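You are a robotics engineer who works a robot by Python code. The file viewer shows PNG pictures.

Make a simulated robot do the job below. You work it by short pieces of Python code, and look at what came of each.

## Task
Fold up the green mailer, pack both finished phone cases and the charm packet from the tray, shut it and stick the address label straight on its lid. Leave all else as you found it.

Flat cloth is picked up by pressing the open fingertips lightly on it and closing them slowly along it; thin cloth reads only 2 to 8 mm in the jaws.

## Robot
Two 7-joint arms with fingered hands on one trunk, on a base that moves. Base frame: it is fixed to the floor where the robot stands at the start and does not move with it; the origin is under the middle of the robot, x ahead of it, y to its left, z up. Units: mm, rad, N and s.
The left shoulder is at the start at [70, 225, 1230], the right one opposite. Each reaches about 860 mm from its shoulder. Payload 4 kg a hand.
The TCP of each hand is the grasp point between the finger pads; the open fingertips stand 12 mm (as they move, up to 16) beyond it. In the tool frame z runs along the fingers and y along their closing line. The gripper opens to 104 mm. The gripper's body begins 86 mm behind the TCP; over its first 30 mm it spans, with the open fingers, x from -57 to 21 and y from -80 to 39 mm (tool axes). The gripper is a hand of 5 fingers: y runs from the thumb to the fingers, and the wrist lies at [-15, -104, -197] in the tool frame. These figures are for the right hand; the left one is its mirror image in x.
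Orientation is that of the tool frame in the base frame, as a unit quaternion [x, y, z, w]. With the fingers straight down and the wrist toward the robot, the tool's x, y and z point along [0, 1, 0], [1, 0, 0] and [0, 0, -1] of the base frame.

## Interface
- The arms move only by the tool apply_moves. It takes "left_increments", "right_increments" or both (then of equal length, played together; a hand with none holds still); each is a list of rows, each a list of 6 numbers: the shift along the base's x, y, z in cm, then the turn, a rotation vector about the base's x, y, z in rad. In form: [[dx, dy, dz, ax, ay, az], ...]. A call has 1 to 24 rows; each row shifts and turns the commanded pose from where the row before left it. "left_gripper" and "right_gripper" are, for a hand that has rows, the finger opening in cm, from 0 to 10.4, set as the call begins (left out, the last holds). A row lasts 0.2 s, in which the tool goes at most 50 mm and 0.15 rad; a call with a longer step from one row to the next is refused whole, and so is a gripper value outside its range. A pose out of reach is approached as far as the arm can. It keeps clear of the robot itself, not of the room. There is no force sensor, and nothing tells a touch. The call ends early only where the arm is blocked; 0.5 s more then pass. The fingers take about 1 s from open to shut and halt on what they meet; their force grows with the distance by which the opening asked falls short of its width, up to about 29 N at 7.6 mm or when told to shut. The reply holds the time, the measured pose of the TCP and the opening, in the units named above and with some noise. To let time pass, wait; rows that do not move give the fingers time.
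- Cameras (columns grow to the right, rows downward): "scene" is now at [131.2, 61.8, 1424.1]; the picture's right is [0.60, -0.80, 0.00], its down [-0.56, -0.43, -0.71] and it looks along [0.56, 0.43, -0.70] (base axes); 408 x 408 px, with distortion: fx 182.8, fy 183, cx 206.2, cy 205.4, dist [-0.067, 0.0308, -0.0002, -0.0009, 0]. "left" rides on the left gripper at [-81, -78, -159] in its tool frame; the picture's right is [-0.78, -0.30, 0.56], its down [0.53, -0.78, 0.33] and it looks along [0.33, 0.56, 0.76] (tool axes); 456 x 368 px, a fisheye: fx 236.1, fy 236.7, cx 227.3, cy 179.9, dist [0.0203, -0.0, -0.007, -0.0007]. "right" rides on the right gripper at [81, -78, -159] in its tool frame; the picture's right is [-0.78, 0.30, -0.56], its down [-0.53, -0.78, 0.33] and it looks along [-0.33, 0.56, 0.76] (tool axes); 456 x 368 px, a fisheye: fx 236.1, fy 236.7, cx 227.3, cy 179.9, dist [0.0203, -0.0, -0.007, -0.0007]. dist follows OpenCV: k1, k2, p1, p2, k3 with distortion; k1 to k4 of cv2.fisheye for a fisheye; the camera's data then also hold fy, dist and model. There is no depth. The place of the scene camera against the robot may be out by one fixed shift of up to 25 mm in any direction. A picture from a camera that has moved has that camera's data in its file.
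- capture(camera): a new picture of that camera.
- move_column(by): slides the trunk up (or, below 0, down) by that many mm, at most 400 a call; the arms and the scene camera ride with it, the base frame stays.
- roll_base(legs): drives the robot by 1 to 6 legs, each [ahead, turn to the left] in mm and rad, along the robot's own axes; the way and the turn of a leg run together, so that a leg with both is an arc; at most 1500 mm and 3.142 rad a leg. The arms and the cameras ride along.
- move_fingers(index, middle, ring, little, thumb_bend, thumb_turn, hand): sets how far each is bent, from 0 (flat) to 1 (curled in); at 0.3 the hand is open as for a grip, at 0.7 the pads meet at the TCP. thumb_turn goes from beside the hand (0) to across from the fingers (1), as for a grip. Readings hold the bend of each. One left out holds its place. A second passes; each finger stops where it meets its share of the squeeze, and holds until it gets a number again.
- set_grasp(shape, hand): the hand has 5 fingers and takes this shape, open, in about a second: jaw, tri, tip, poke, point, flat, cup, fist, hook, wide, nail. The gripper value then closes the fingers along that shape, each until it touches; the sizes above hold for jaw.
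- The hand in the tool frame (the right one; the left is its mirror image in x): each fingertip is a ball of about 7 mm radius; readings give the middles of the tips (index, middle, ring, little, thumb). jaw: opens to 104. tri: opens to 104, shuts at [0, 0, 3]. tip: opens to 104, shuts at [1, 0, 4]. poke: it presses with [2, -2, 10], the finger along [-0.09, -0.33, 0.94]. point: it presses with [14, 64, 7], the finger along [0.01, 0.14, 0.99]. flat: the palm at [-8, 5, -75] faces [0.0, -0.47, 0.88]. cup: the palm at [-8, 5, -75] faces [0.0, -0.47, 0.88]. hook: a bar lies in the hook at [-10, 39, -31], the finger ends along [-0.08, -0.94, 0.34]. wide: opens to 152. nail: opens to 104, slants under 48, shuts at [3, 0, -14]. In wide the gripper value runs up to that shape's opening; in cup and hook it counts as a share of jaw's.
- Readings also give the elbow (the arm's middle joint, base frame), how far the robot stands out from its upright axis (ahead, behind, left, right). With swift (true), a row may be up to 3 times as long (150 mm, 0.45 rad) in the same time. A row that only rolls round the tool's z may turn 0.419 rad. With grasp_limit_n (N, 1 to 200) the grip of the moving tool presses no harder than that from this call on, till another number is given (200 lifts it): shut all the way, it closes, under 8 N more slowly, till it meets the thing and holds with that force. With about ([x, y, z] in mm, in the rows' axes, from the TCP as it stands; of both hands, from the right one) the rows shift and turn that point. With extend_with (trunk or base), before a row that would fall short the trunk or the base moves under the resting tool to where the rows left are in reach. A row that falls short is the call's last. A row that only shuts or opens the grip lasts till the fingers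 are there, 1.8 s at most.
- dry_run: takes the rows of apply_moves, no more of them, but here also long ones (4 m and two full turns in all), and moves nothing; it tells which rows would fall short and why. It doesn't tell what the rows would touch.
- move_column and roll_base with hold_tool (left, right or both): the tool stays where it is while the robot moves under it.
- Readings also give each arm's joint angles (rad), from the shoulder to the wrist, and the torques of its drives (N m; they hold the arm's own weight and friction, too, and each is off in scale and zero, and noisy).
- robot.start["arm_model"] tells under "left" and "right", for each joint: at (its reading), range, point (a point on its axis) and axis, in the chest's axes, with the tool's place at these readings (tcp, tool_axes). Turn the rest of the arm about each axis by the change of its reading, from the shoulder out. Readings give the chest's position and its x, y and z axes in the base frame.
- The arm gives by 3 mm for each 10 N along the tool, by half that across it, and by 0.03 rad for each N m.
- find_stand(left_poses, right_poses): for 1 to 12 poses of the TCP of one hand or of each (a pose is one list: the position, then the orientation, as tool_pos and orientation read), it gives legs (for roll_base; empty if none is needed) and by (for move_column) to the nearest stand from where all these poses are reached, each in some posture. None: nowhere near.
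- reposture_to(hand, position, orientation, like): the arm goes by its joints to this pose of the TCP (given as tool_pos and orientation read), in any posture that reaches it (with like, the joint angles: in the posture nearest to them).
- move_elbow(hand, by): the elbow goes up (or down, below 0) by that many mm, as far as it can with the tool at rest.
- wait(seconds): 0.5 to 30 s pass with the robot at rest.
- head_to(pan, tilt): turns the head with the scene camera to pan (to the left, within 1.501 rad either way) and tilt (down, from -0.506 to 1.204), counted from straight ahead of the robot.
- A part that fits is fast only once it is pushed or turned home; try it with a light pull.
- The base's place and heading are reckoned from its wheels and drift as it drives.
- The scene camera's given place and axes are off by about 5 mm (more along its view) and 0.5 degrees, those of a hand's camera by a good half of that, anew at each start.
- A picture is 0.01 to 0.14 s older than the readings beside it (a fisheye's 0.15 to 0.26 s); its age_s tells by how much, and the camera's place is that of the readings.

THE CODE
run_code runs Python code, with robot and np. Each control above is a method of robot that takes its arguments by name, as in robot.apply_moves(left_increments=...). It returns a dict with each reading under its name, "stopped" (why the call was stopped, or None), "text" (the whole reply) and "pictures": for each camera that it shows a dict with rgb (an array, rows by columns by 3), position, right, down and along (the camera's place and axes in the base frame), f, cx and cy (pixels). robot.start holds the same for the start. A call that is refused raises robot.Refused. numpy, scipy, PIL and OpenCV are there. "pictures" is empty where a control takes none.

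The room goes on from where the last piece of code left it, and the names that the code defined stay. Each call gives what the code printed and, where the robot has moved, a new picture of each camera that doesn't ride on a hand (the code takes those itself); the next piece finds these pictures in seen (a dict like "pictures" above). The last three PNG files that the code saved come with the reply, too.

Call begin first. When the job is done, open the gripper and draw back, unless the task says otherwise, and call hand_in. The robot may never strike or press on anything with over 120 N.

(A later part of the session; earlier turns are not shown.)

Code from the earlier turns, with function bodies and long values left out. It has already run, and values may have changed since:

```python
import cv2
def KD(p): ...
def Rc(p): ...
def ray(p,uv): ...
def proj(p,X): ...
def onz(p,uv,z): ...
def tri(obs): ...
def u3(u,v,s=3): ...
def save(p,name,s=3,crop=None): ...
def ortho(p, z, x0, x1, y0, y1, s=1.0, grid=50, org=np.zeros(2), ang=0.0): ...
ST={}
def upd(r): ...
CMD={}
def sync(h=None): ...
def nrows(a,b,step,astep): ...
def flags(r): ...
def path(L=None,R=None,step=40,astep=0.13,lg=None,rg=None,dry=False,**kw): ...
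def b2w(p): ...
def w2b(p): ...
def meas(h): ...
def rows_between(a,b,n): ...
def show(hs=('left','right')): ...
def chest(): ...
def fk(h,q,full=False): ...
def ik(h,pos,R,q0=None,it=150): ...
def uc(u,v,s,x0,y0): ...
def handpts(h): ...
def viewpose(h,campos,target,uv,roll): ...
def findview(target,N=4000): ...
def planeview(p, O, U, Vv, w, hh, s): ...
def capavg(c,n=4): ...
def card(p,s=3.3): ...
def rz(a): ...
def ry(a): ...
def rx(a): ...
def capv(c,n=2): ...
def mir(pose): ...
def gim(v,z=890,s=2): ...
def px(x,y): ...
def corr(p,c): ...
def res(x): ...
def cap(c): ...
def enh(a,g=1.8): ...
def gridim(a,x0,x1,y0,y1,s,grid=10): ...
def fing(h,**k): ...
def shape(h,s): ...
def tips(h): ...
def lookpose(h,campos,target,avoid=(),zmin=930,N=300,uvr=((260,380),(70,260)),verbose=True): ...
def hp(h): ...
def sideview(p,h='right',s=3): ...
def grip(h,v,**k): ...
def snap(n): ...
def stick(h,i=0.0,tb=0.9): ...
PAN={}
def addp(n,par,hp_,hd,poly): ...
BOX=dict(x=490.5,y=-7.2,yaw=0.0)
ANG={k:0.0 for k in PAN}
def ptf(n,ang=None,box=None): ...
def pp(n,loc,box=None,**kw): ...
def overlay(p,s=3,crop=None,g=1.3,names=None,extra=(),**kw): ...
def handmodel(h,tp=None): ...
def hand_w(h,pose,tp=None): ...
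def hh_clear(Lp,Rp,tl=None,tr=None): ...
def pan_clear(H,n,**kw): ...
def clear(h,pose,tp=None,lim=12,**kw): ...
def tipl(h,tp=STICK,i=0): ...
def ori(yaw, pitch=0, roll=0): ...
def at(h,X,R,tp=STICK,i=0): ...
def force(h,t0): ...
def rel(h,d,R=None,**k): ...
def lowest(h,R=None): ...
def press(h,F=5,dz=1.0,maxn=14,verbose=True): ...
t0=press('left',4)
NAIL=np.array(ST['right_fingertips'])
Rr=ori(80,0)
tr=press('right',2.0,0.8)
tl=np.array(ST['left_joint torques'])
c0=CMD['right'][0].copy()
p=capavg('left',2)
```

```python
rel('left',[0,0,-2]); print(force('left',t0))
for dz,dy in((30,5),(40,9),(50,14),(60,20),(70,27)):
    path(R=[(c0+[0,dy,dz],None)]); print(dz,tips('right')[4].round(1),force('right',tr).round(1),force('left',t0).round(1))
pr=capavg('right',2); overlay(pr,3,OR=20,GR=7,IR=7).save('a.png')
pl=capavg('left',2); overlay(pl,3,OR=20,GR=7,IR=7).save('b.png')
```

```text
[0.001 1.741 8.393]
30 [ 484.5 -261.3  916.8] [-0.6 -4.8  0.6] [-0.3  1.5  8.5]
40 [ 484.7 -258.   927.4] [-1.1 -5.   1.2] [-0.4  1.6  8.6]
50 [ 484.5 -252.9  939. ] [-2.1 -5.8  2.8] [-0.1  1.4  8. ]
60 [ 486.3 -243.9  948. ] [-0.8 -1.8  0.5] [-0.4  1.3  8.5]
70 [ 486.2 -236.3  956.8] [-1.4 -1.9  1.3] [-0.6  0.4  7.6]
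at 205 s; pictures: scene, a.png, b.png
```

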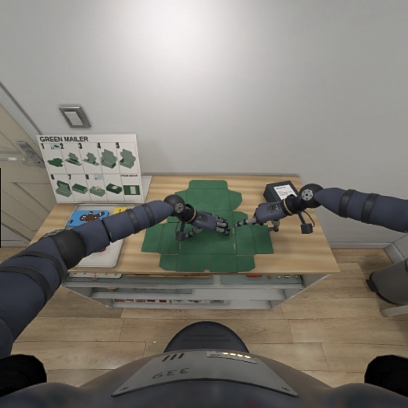

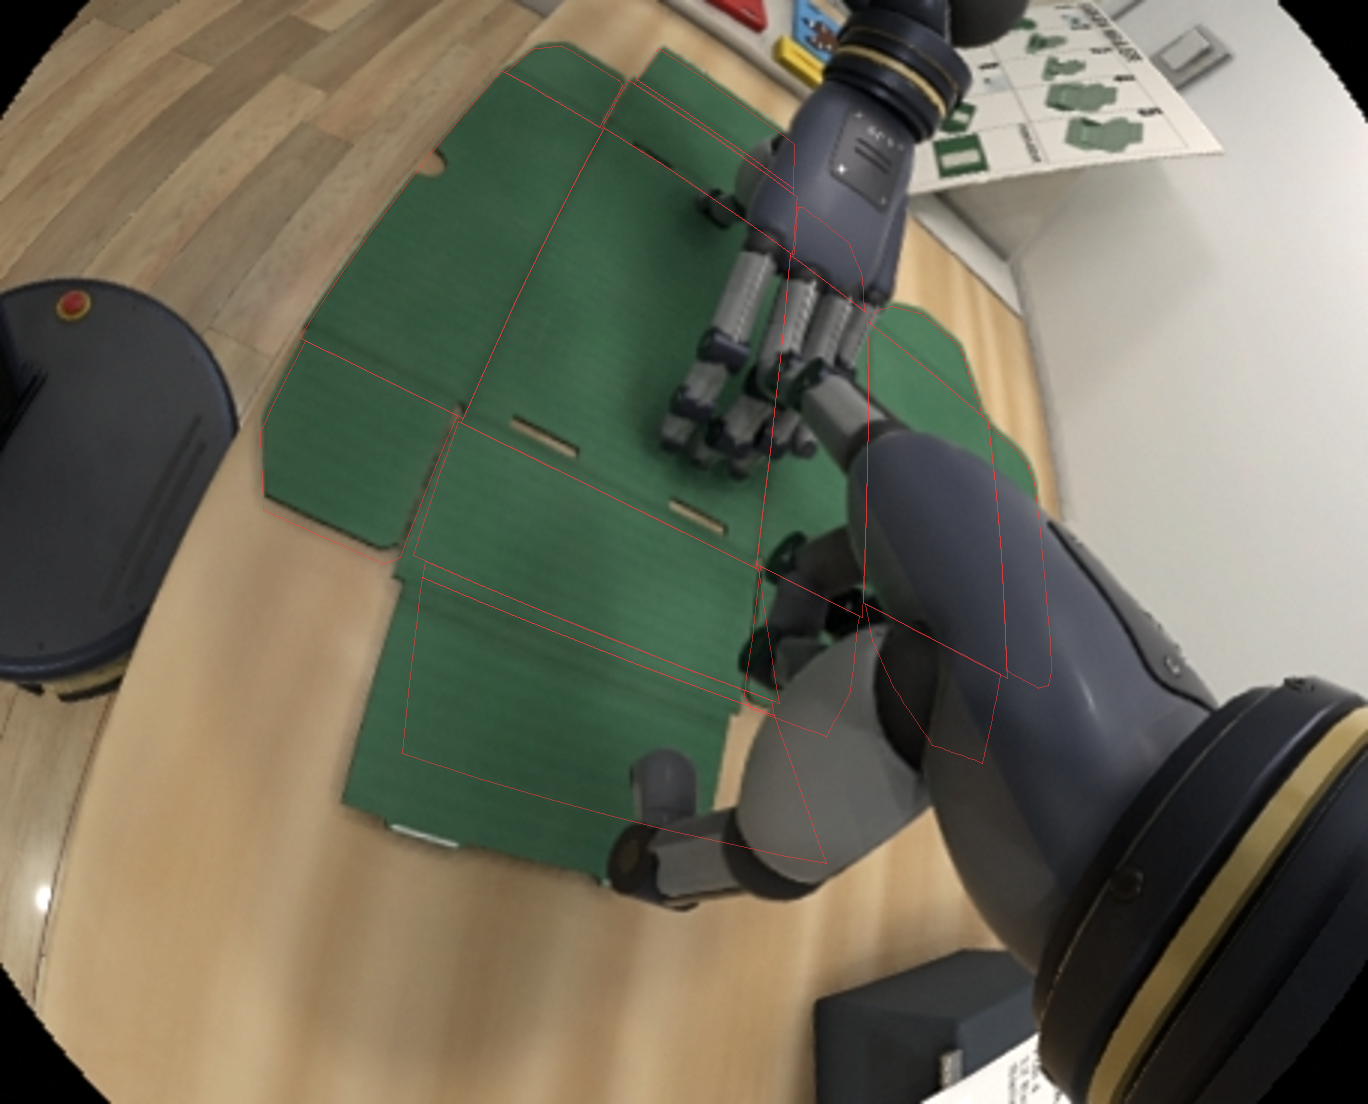

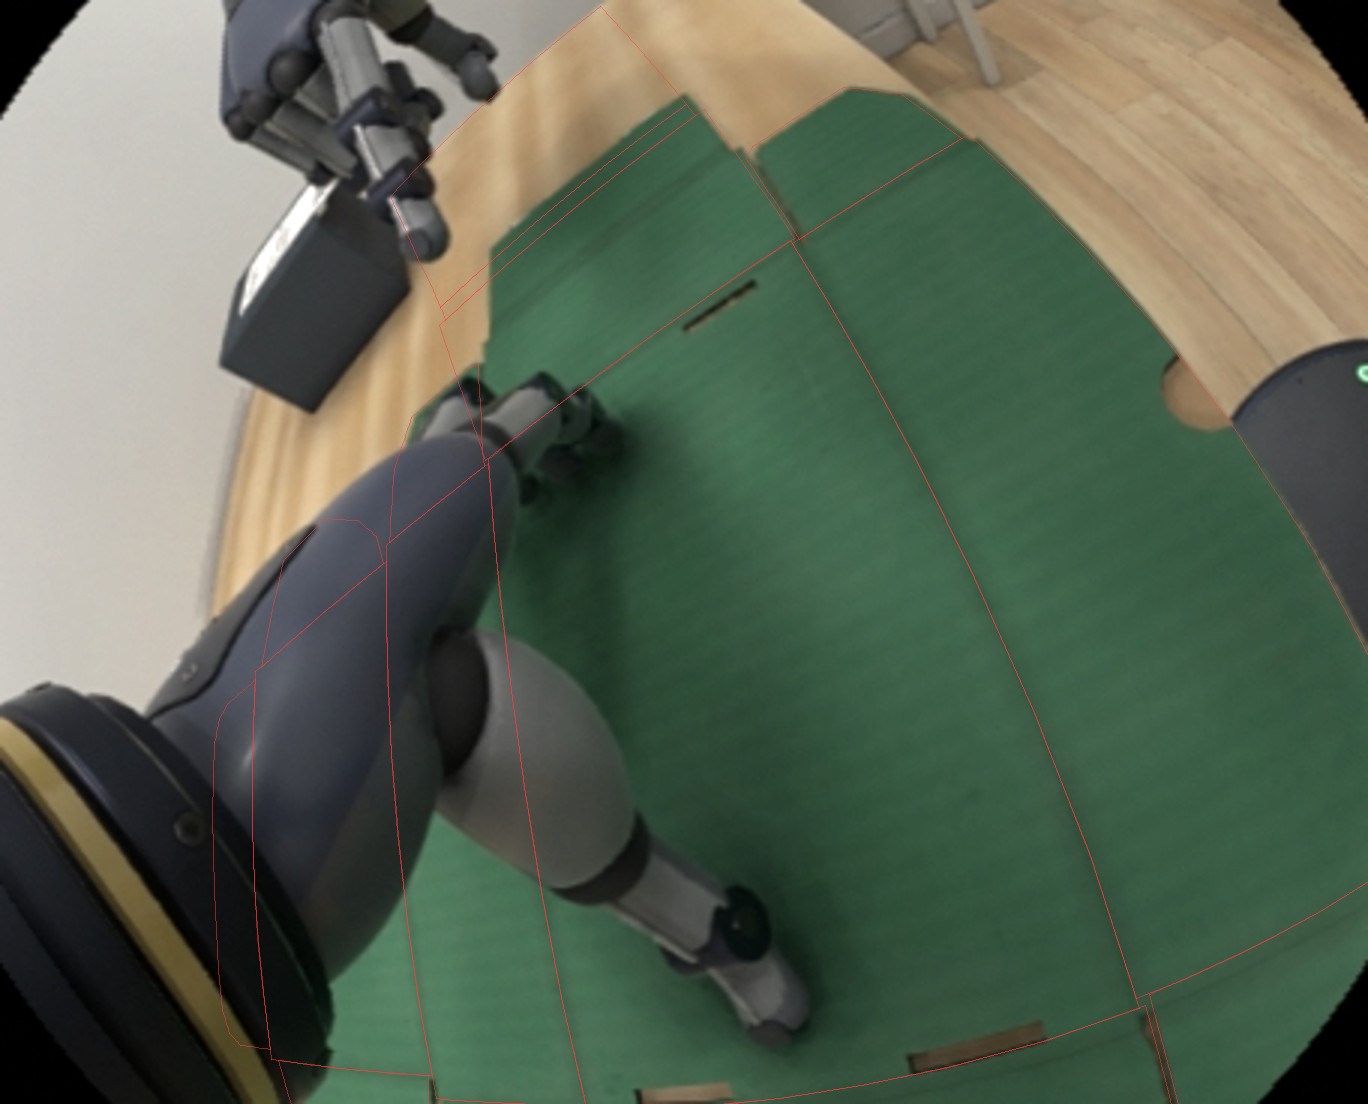

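```python
import time
path(L=[(CMD['left'][0]+[0,0,60],None),([560,210,1000],ori(-15))],R=[(CMD['right'][0]+[0,0,40],None),([540,-215,1020],ori(15))])
def both_shape(s):
    shape('left','jaw');shape('right','jaw'); robot.wait(seconds=0.5)
    if s!='jaw': shape('left',s);shape('right',s)
    upd(robot.wait(seconds=1.5))
both_shape('poke'); print(ST['left_fingertips'],ST['right_fingertips'])
POKE=np.array(ST['right_fingertips'])
for z in(930,893):
    path(L=[at('left',[572,203,z],ori(-15),POKE)],R=[at('right',[572,-217,z],ori(15),POKE)],step=15)
tl=press('left',1.2,1.0,8); tr=press('right',1.2,1.0,8)
show()
```

```text
[[-2.5, 0.7, 3.6], [9.2, -3.0, -47.0], [25.2, -7.1, -55.3], [37.4, -9.5, -62.2], [-5.7, -3.6, -41.4]] [[2.2, 0.9, 2.9], [-9.4, -4.4, -47.8], [-25.3, -6.8, -54.3], [-37.3, -9.8, -62.3], [6.3, -2.4, -41.1]]
894.9 [890.3 940.9 949.2 956.  935.3] [-0.4  0.3  0.6]
893.9 [890.2 940.8 949.1 955.9 935.2] [ 0.8 -0.3 -0.5]
892.9 [889.9 940.5 948.8 955.6 934.9] [-0.5 -0.   0.3]
891.9 [889.6 940.2 948.5 955.3 934.6] [-0.2  0.1  0.4]
890.9 [887.8 938.4 946.7 953.5 932.8] [-0.4  0.1  0.6]
889.9 [887.7 938.3 946.6 953.4 932.7] [ 0.9 -0.4 -0.9]
888.9 [887.4 938.  946.2 953.1 932.4] [ 1.8 -0.3  1.6]
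894.9 [893.6 944.4 951.  959.1 937.6] [-0.7 -0.9  0.9]
893.9 [892.3 943.1 949.7 957.8 936.3] [-1.9 -1.3  2.2]
left pos [574.3 207.5 889.8] err [2.6 2.2 0.9] rerr [-0.002 -0.004  0.001] open 0.0 q [0.702, 0.75, -1.145, 1.536, 0.579, -0.78, 0.658] elb [ 238.  434. 1166.]
right pos [ 570.6 -220.2  895.2] err [-1.1 -0.8  1.3] rerr [-0.008 -0.     0.001] open 0.0 q [1.121, 0.81, -1.765, 1.56, 0.579, -0.616, 1.058] elb [ 285. -453. 1248.]
at 224 s; pictures: scene
```

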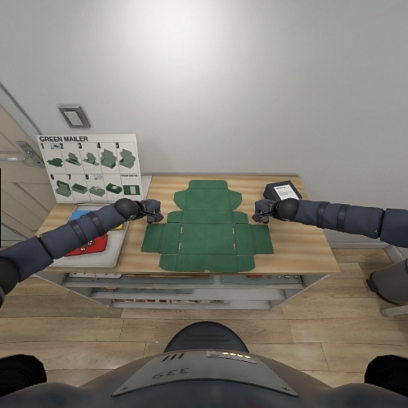

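```python
rel('right',[0,0,-4.2]); print(tips('right')[0],force('right',tr))
def rel2(dl,dr=None,**k):
    dr=dl if dr is None else dr
    return path(L=[(CMD['left'][0]+np.array(dl,float),None)],R=[(CMD['right'][0]+np.array(dr,float),None)],**k)
rel2([-20,0,0],step=3); print(tips('left')[0],tips('right')[0],force('left',tl),force('right',tr))
rel2([-19,0,0],step=3); print(tips('left')[0],tips('right')[0],force('left',tl),force('right',tr))
S=capavg('scene',2); 
overlay(S,6,(120,160,300,290),box=dict(x=460.5,y=-7.2,yaw=0)).save('a.png')
```

```text
[ 569.994 -218.482  888.477] [-1.149 -0.846  1.852]
[555.798 204.66  887.913] [ 550.87  -218.853  887.686] [ 2.885 -1.112  2.195] [ 2.956  0.094 -0.423]
[538.674 204.853 887.619] [ 530.553 -219.35   887.983] [ 4.292 -0.802  2.637] [ 3.357 -0.334 -0.421]
at 229 s; pictures: scene, a.png
```

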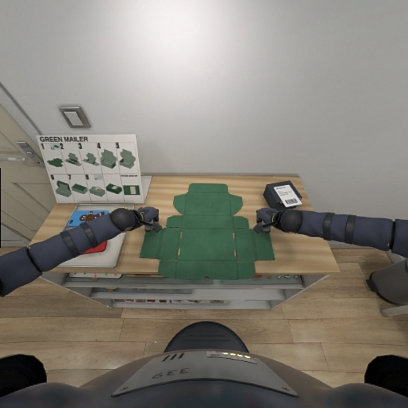

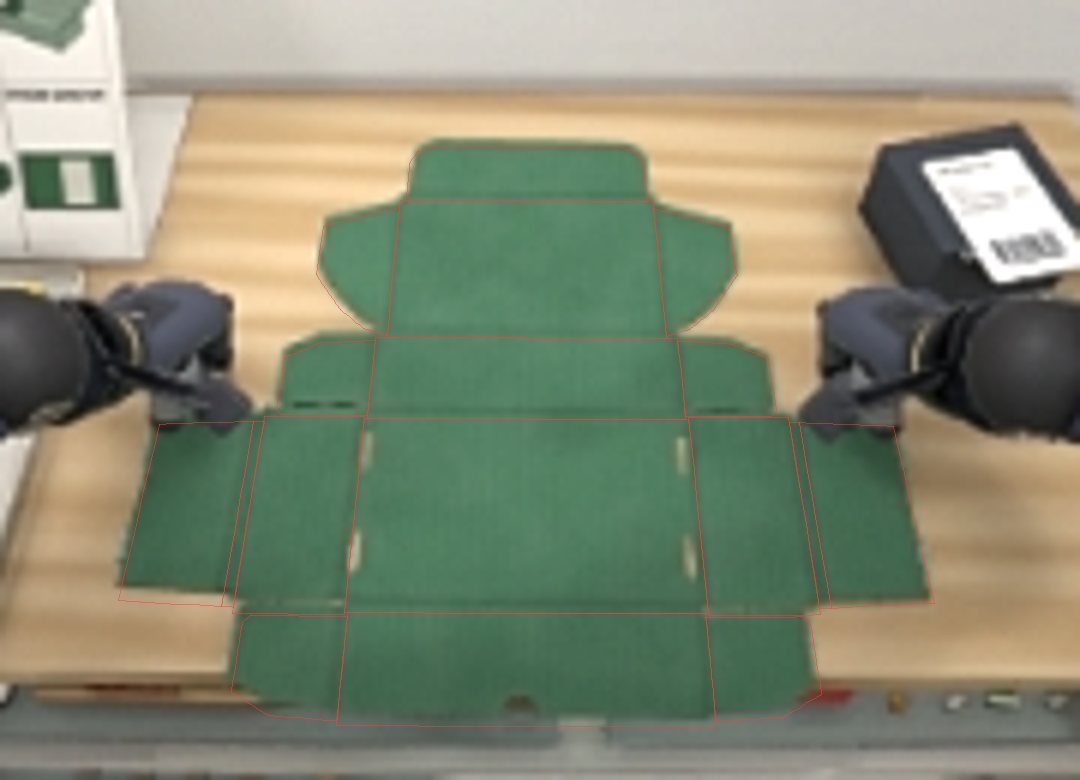

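```python
from scipy.optimize import minimize
def classes(p):
    a=p['rgb'].astype(float); R,G,B=a[...,0],a[...,1],a[...,2]; s=R+G+B+8
    gr=(G-R)/s   # green ~ +0.15, wood ~ -0.09, grey ~ 0
    green=np.clip((gr-0.02)/0.06,0,1)*(G>B)*(G>18)
    wood=np.clip((-gr-0.02)/0.03,0,1)*(R>B+12)
    bright=(s>330)&(np.abs(gr)<0.03)
    return green,np.maximum(wood,bright*1.0)
def dense(poly,n=6):
    return np.vstack([np.linspace(poly[i],poly[(i+1)%len(poly)],n,endpoint=False) for i in range(len(poly))])
for n in PAN: PAN[n]['dense']=dense(PAN[n]['poly'])
def sil(p,ang,box,names=None,ss=3):
    H,W=p['rgb'].shape[:2]; m=np.zeros((H*ss,W*ss),np.uint8)
    for n in (names or PAN):
        R,t=ptf(n,ang,box); uv=proj(p,PAN[n]['dense']@R.T+t)
        if np.abs(uv).max()>3000: continue
        cv2.fillPoly(m,[np.round(((uv+.5)*ss-.5)*16).astype(np.int32)],255,cv2.LINE_8,4)
    return cv2.resize(m,(W,H),interpolation=cv2.INTER_AREA)/255.
def fit(pics,keys,apply=True,roi=25,it=3):
    CL=[]
    for p in pics:
        g,w=classes(p); m=cv2.dilate((sil(p,ANG,BOX)>0).astype(np.uint8),np.ones((roi,roi),np.uint8)); CL.append((g*m,w))
    def un(x):
        a=dict(ANG);b=dict(BOX)
        for k,v in zip(keys,x):
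            if k in('x','y'): b[k]=v
            elif k=='yaw': b[k]=v/200
            else: a[k]=v
        return a,b
    def cost(x):
        a,b=un(x); c=0
        for p,(g,w) in zip(pics,CL):
            m=sil(p,a,b); c+=(g*(1-m)).sum()+(w*m).sum()
        return c
    x=np.array([BOX[k]*(200 if k=='yaw' else 1) if k in BOX else ANG[k] for k in keys],float); c=c0=cost(x)
    for st in(6,3,1.5,0.7,0.35):
        for _ in range(12):
            imp=False
            for i in range(len(x)):
                for s in(1,-1):
                    y=x.copy();y[i]+=s*st;cy=cost(y)
                    if cy<c-0.05: x,c,imp=y,cy,True;break
            if not imp: break
    a,b=un(x); print('fit',round(c0),'->',round(c),{k:round(float(b[k] if k in b else a[k]),3 if k=='yaw' else 1) for k in keys})
    if apply: ANG.update(a);BOX.update(b)
rel2([8,0,3]); rel2([0,0,60])
path(L=[([500,190,1010],ori(-35))],R=[([500,-200,1010],ori(35))])
def look(cs=('scene','left','right'),n=2):
    upd(robot.wait(seconds=0.5)); return [capavg(c,n) for c in cs]
PP=look(); BOX['x']=465; t=time.time(); fit(PP,['x','y','yaw']); print(time.time()-t)
overlay(PP[1]).save('a.png');overlay(PP[2]).save('b.png')
```

```text
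fit 1707 -> 953 {'x': 464.3, 'y': -5.0, 'yaw': -0.011}
0.8120932579040527
at 232 s; pictures: scene, a.png, b.png
```

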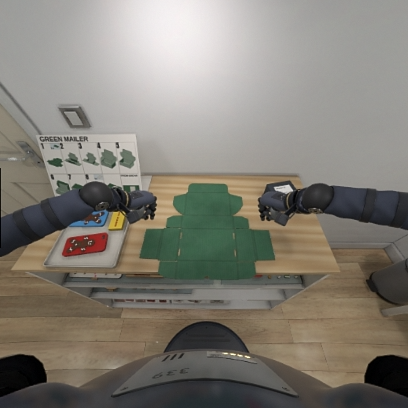

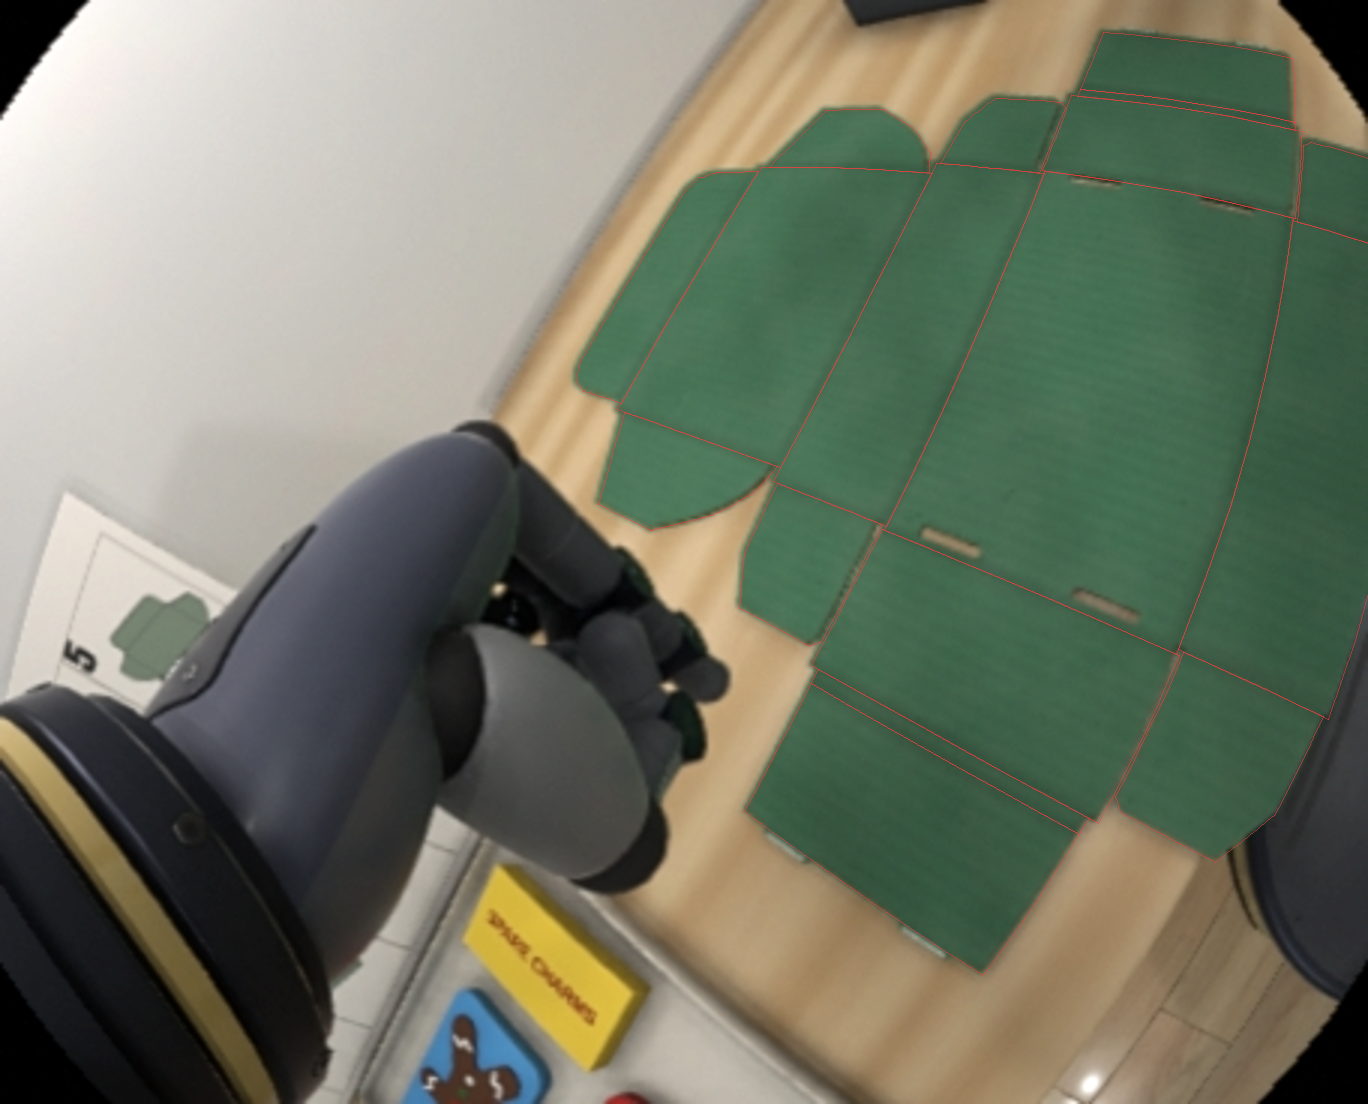

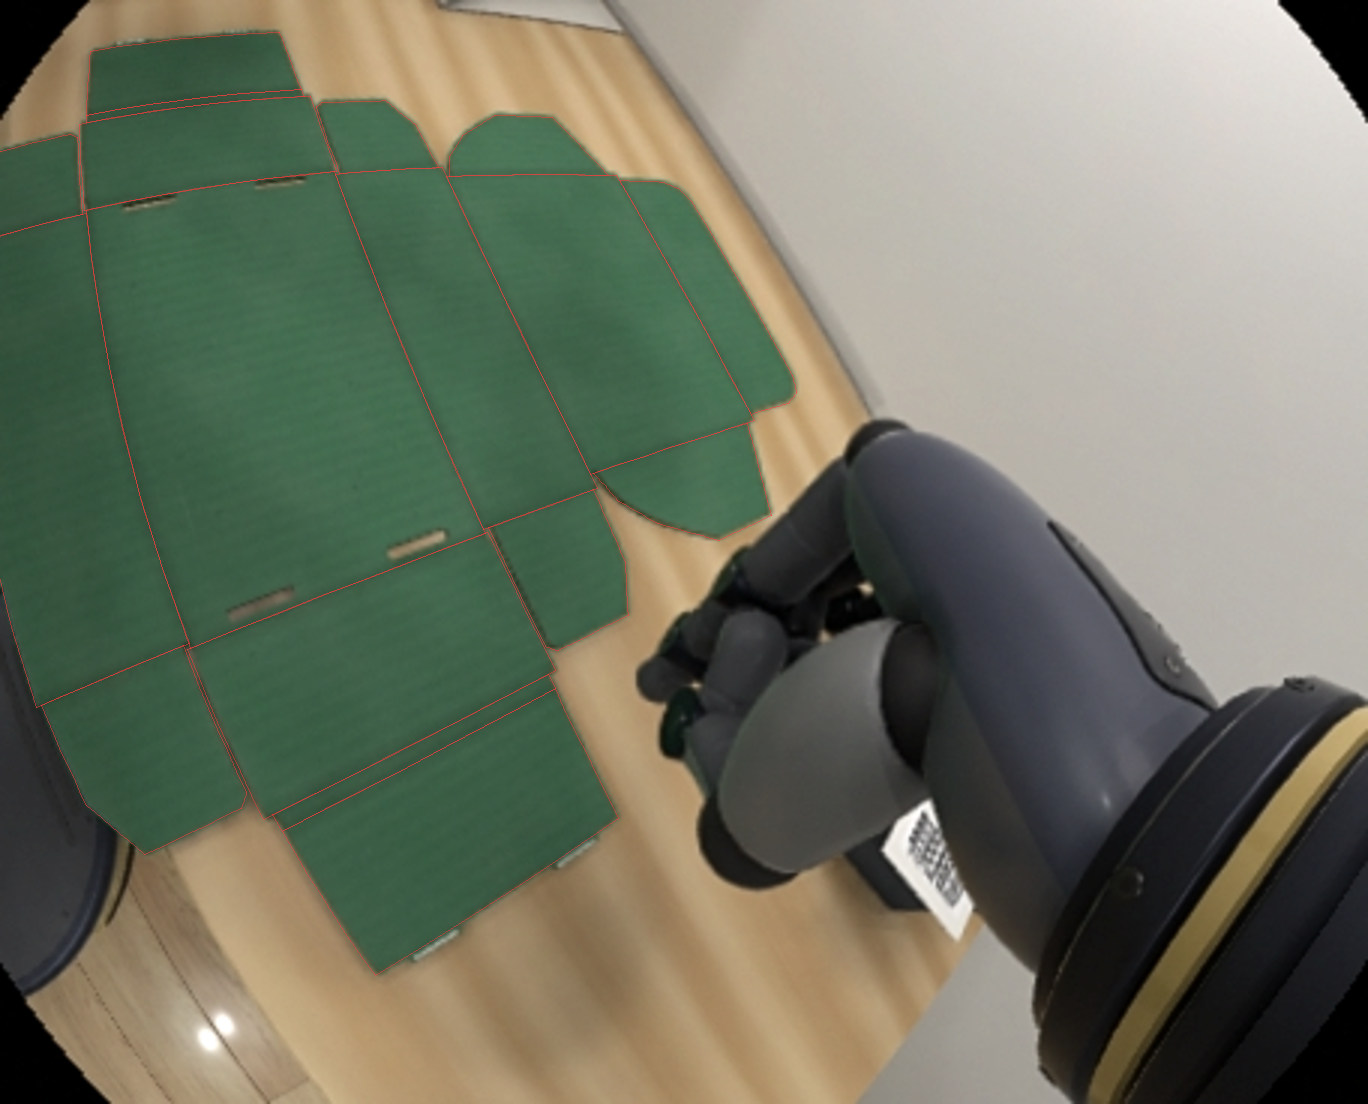

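```python
ZT=880.7
path(L=[([490,120,1000],ori(-70))],R=[([400,-230,1020],ori(40))])
shape('left','jaw'); stick('right',0,1.0); print(ST['right_fingertips'],ST['left_fingertips'])
JAW=np.array(ST['left_fingertips'])*[-1,1,1]
path(L=[([480,15,930],ori(-85)),([480,15,897],ori(-85))],step=20)
tl=press('left',9,1.2,12,verbose=False); print(CMD['left'][0],force('left',tl))
def Fpt(th,r=57,y=-40,off=8.0): return pp('F',[-69-r,y,-off],F=th)
Rr=ori(40,0)
for th in(-18,0,30,60,90,120,150):
    ps=at('right',Fpt(th),Rr); print(th,Fpt(th).round(),clear('right',ps,F=max(th,0)),round(hh_clear(CMD['left'],ps)))
```

```text
[[12.0, 97.5, -26.1], [-10.8, -6.9, -57.2], [-24.7, -11.4, -60.7], [-31.5, -19.9, -46.9], [11.0, 35.3, -33.1]] [[-6.3, 54.3, 4.1], [10.9, 59.1, 4.1], [27.9, 59.4, 0.1], [41.4, 55.8, -18.6], [0.1, -60.3, 1.9]]
[480.   15.  887.4] [-1.346  0.962 11.371]
-18 [343. -44. 856.] {'F': (-7.3, 6), 'FR': (3.2, 51)} 123
0 [338. -44. 874.] {'F': (-6.2, 8)} 126
30 [342. -44. 903.] {'F': (-6.9, 8)} 122
60 [359. -44. 927.] {'F': (-1.8, 8)} 103
90 [387. -44. 939.] {'F': (-0.8, 9)} 76
120 [416. -44. 935.] {'F': (0.2, 9)} 47
150 [440. -45. 917.] {'F': (1.1, 9)} 24
at 250 s; pictures: scene
```

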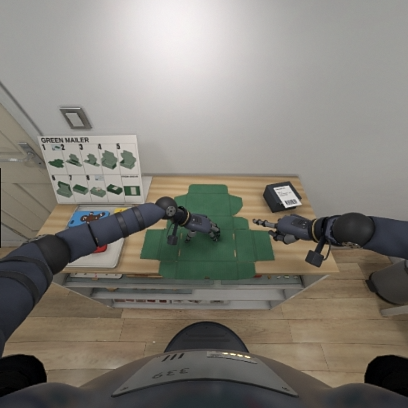

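```python
STICK=np.array(ST['right_fingertips'])
def tipgo(h,X,R=None,tp=None,i=0,**k):
    R=R or CMD[h][1]; tp=STICK if tp is None else tp
    return path(**{h[0].upper():[at(h,x,R,tp,i) for x in np.array(X,float).reshape(-1,3)]},**k)
tipgo('right',[[330,-110,990],[305,-75,950],[305,-72,855]],Rr); tipgo('right',[336,-44,857],step=12)
tr=np.array(ST['right_joint torques'])
for th in(-10,0,15,30,45,60,75,90):
    X=Fpt(th); 
    if th<0: X[0]=337
    tipgo('right',X,step=8); print(th,tips('right')[0].round(1),ST['right_fingertips'][0],force('right',tr).round(1),force('left',tl).round(1))
PP=look(); ANG['F']=90
overlay(PP[1]).save('a.png');overlay(PP[2]).save('b.png')
```

```text
-10 [335.9 -44.3 864.3] [12.0, 97.5, -26.1] [-1.6 -1.5  1.2] [-0.7  1.5 10.6]
0 [336.4 -41.7 878.7] [13.6, 100.4, -30.9] [-2.8 -1.4 -2.4] [ 0.5  0.9 10. ]
15 [329.4 -39.5 889.2] [18.1, 95.6, -25.9] [-3.2 -1.1 -1. ] [ 1.2  0.7 10.9]
30 [333.3 -41.2 900.6] [20.6, 95.3, -24.9] [-2.7 -3.7 -1.8] [ 1.7 -1.3 11.7]
45 [340.7 -46.9 910.4] [16.9, 92.1, -19.8] [-3.3 -3.6 -1.8] [ 3.1 -1.4 12.8]
60 [350.2 -40.  925.9] [19.5, 96.1, -26.3] [-4.5 -3.7 -1.9] [ 3.6 -2.3 11.8]
75 [367.8 -47.  933.4] [11.1, 94.8, -23.8] [-5.3 -3.1 -0.1] [ 4.1 -1.5  9.5]
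90 [381.4 -51.5 932.9] [9.2, 91.6, -19.0] [-7.5 -4.8  1.3] [ 4.3 -2.   8.5]
at 268 s; pictures: scene, a.png, b.png
```

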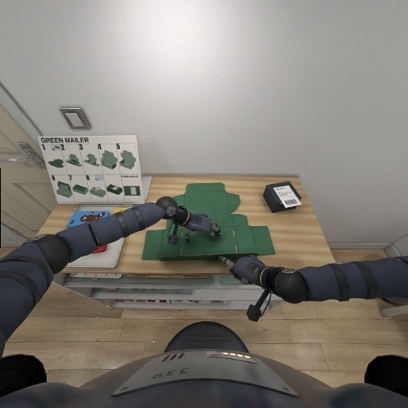

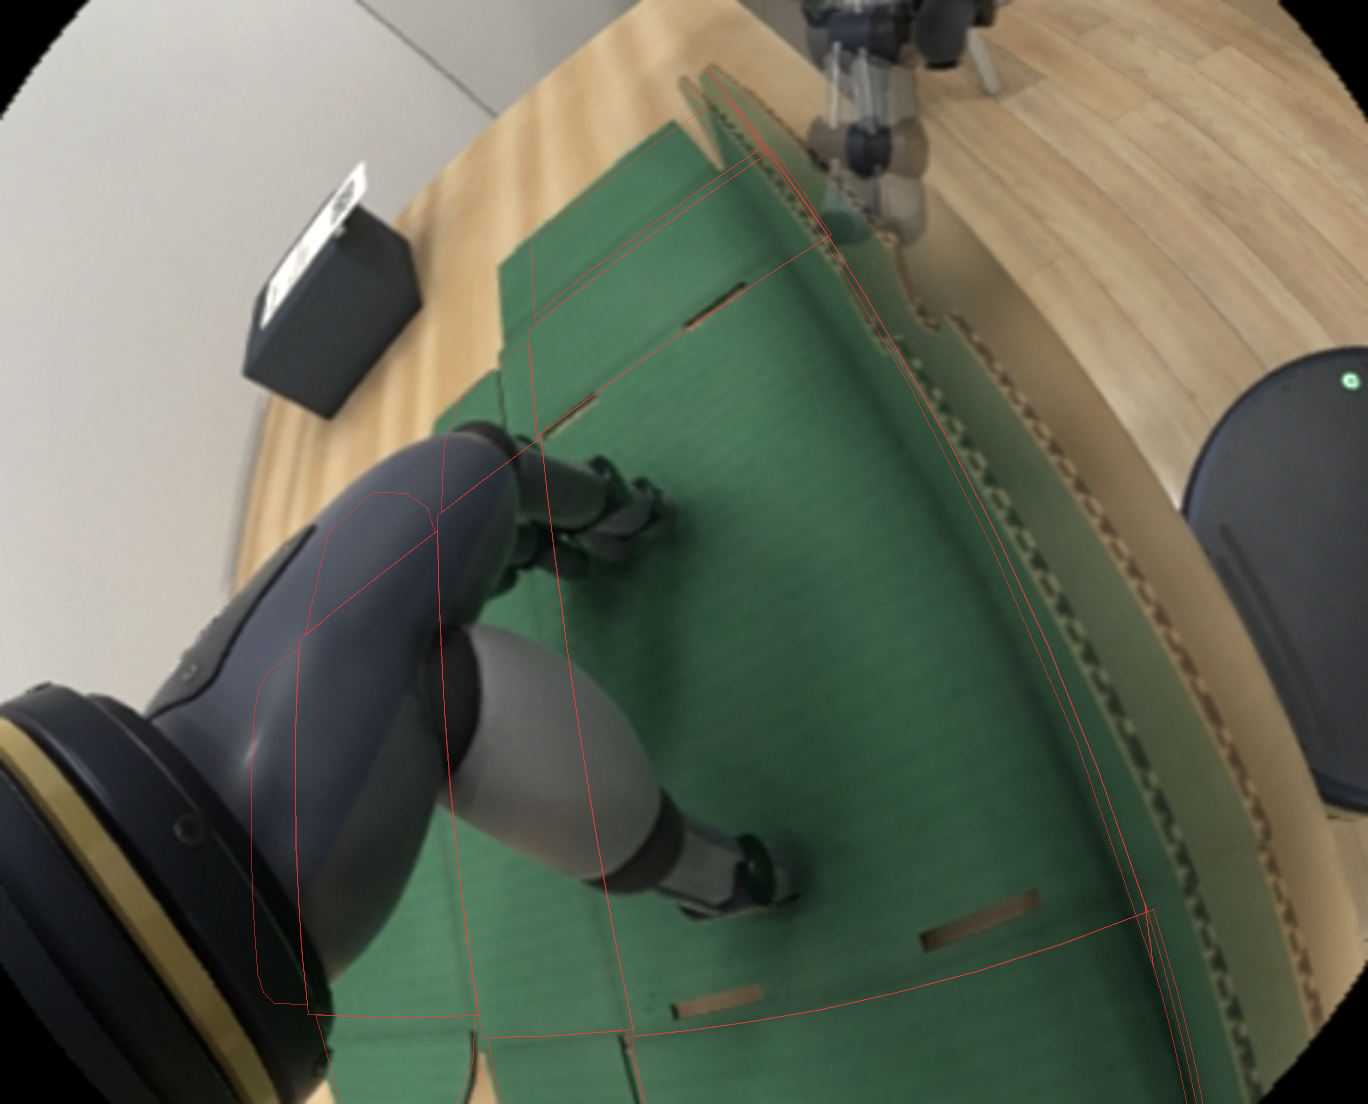

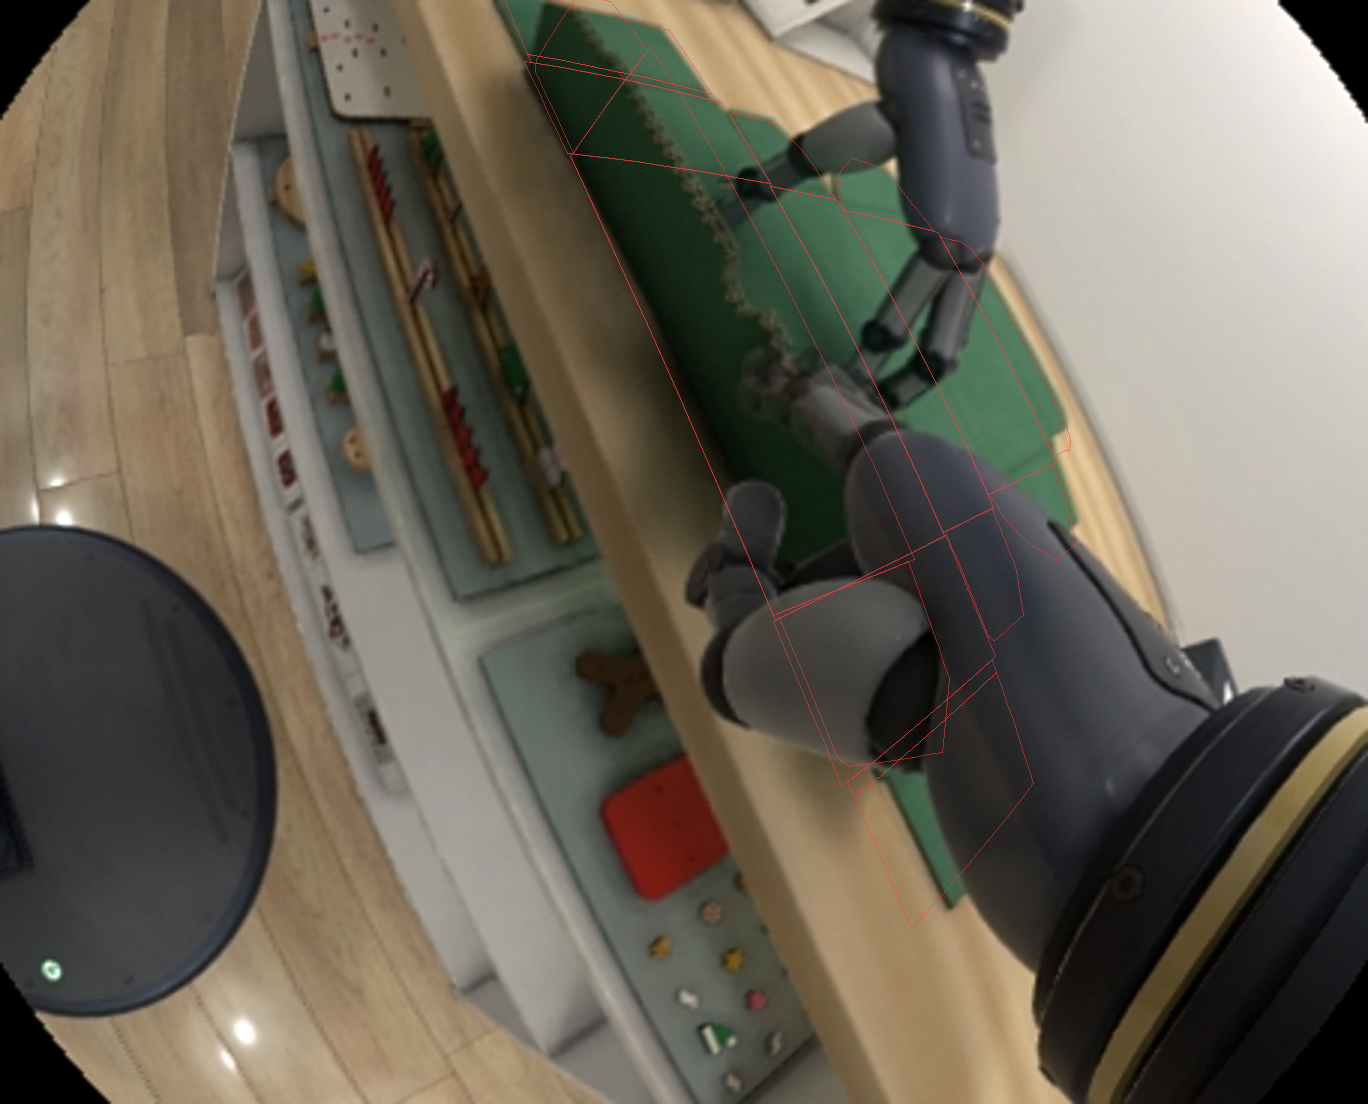

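```python
for i in range(3):
    upd(robot.wait(seconds=0.5)); print(ST['right_fingertips'][0],ST['right_bend'],force('right',tr).round(1))
for th in(75,60,45,30,15):
    tipgo('right',Fpt(th),step=8); print(th,tips('right')[0].round(1),ST['right_fingertips'][0],force('right',tr).round(1),force('left',tl).round(1))
tipgo('right',[305,-72,890],step=10)
PP=look(n=1); ANG['F']=30; fit(PP,['x','y','yaw','F'],roi=45)
overlay(PP[1]).save('a.png');overlay(PP[2]).save('b.png')
```

```text
[5.7, 98.3, -27.6] [0.0, 1.0, 1.0, 1.0, 1.0, 0.93] [-5.  -0.5  0.3]
[12.4, 96.7, -25.3] [0.0, 1.0, 1.0, 1.0, 1.0, 0.93] [-6.4 -2.6  2.8]
[20.4, 98.3, -28.9] [0.0, 1.0, 1.0, 1.0, 1.0, 0.93] [-5.1 -3.2  1.7]
75 [365.7 -39.8 933.9] [20.6, 95.8, -23.7] [-2.  -1.1  0.4] [ 1.5 -0.7 10.5]
60 [358.1 -45.7 926.4] [12.4, 95.9, -24.0] [-2.5 -3.1  3.1] [ 2.  -0.5  9.9]
45 [346.9 -43.8 916.1] [12.4, 95.9, -24.0] [-2.  -2.   1.8] [ 1.7 -0.7 10.3]
30 [339.2 -44.9 902.4] [12.4, 95.9, -24.0] [-1.6 -1.8  2.2] [ 1.2 -0.1  9.9]
15 [334.5 -43.4 887.7] [12.4, 95.9, -24.0] [-1.1 -1.4  2.4] [ 1.3 -0.1 10.8]
fit 8661 -> 1477 {'x': 480.9, 'y': -9.2, 'yaw': 0.049, 'F': 46.4}
at 283 s; pictures: scene, a.png, b.png
```

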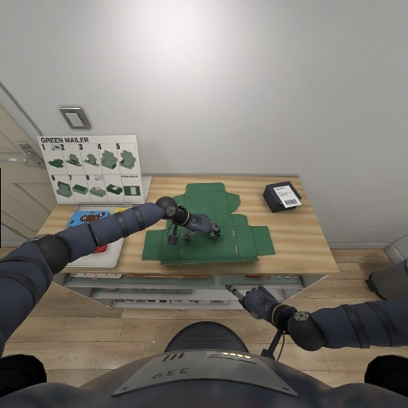

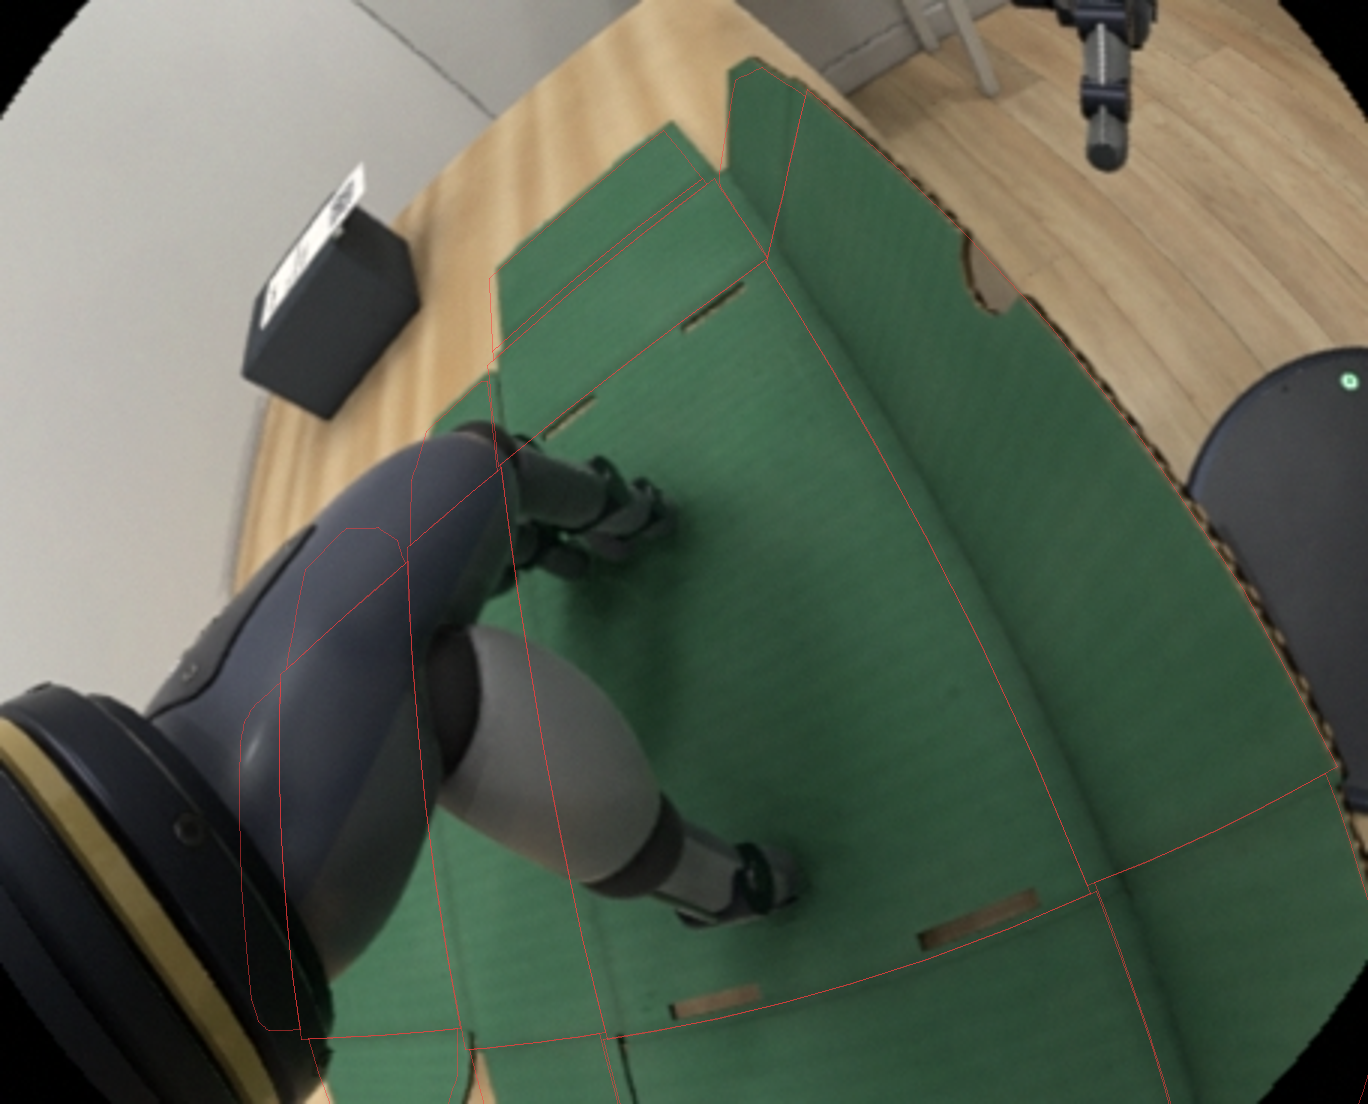

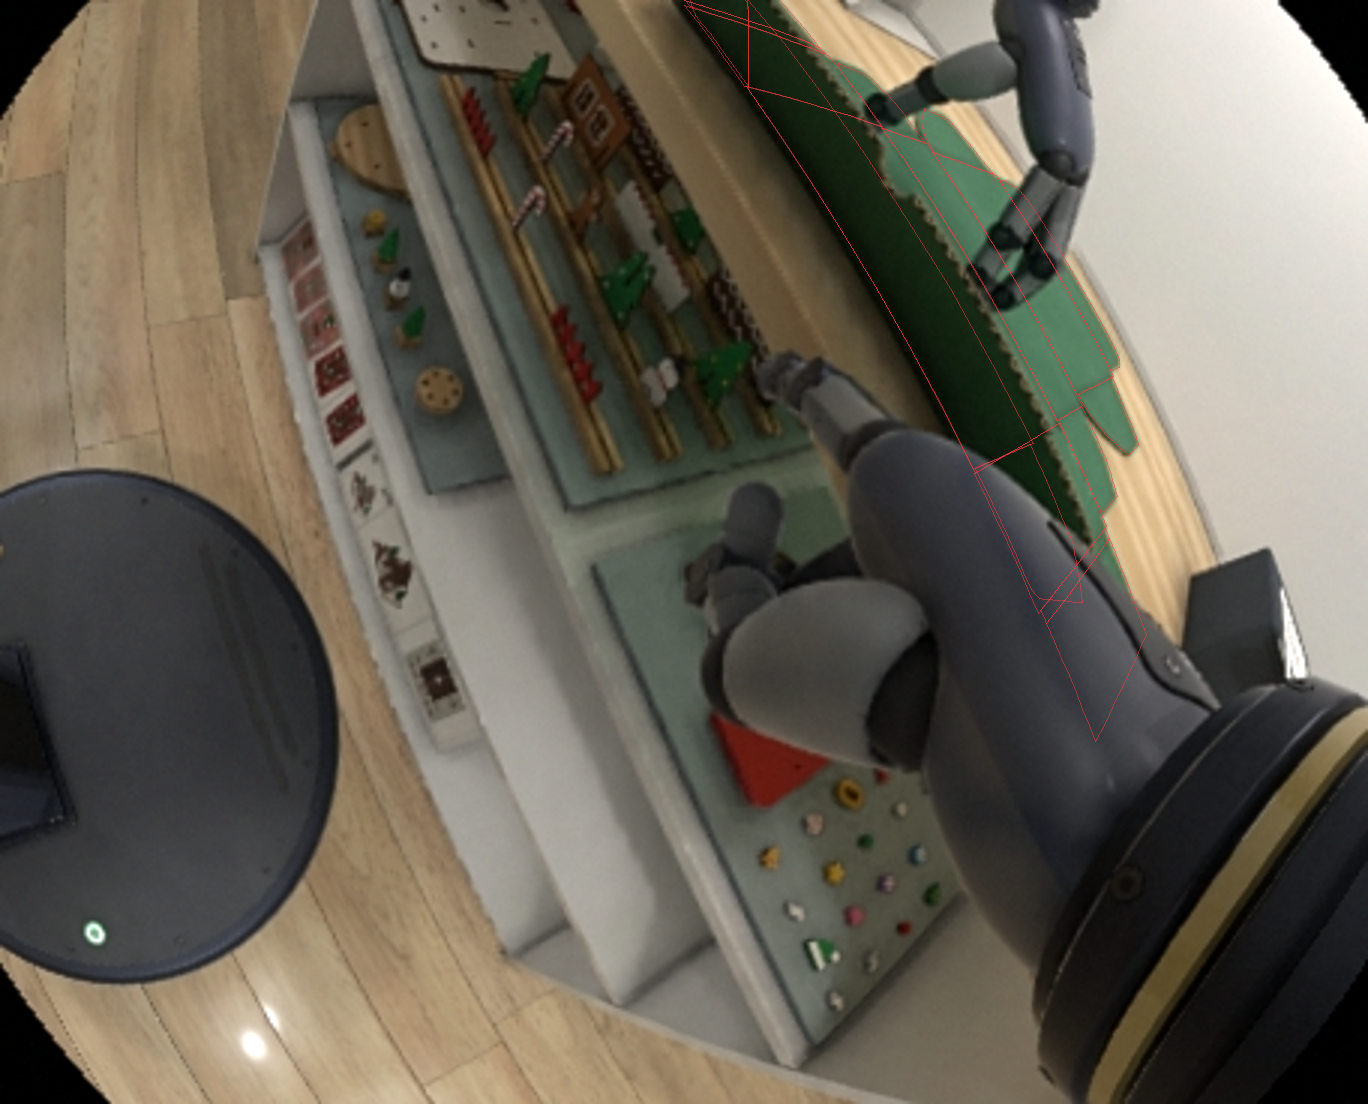

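```python
def fit(pics,keys,apply=True,roi=25,steps=(4,1.5),names=None):
    CL=[]
    for p in pics:
        g,w=classes(p); m=cv2.dilate((sil(p,ANG,BOX)>0).astype(np.uint8),np.ones((roi,roi),np.uint8)); CL.append((g*m,w))
    def un(x):
        a=dict(ANG);b=dict(BOX)
        for k,v in zip(keys,x):
            if k in('x','y'): b[k]=v
            elif k=='yaw': b[k]=v/200
            else: a[k]=v
        return a,b
    def cost(x):
        a,b=un(x); c=0
        for p,(g,w) in zip(pics,CL):
            m=sil(p,a,b); c+=((g*(1-m)).sum()+(w*m).sum())*(2.5 if p['cam']=='scene' else 1)
        return c
    x=np.array([BOX[k]*(200 if k=='yaw' else 1) if k in BOX else ANG[k] for k in keys],float); c0=cost(x)
    for st in steps:
        r=minimize(cost,x,method='Nelder-Mead',options=dict(initial_simplex=np.vstack([x,x+np.eye(len(x))*st]),xatol=0.2,fatol=1,maxfev=60*len(x),adaptive=len(x)>4)); x=r.x
    a,b=un(x); print('fit',round(c0),'->',round(r.fun),{k:round(float(b[k] if k in b else a[k]),3 if k=='yaw' else 1) for k in keys})
    if apply: ANG.update(a);BOX.update(b)
tipgo('right',[[305,-90,960],[400,-170,1010]])
shape('right','jaw'); robot.wait(seconds=0.7); shape('right','poke')
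path(R=[([440,-220,1000],ori(35))])
PP=look(n=1); fit(PP,['x','y','yaw','F'])
overlay(PP[1]).save('a.png');overlay(PP[2]).save('b.png')
```

```text
fit 2755 -> 947 {'x': 474.2, 'y': -10.9, 'yaw': 0.049, 'F': 56.3}
at 294 s; pictures: scene, a.png, b.png
```

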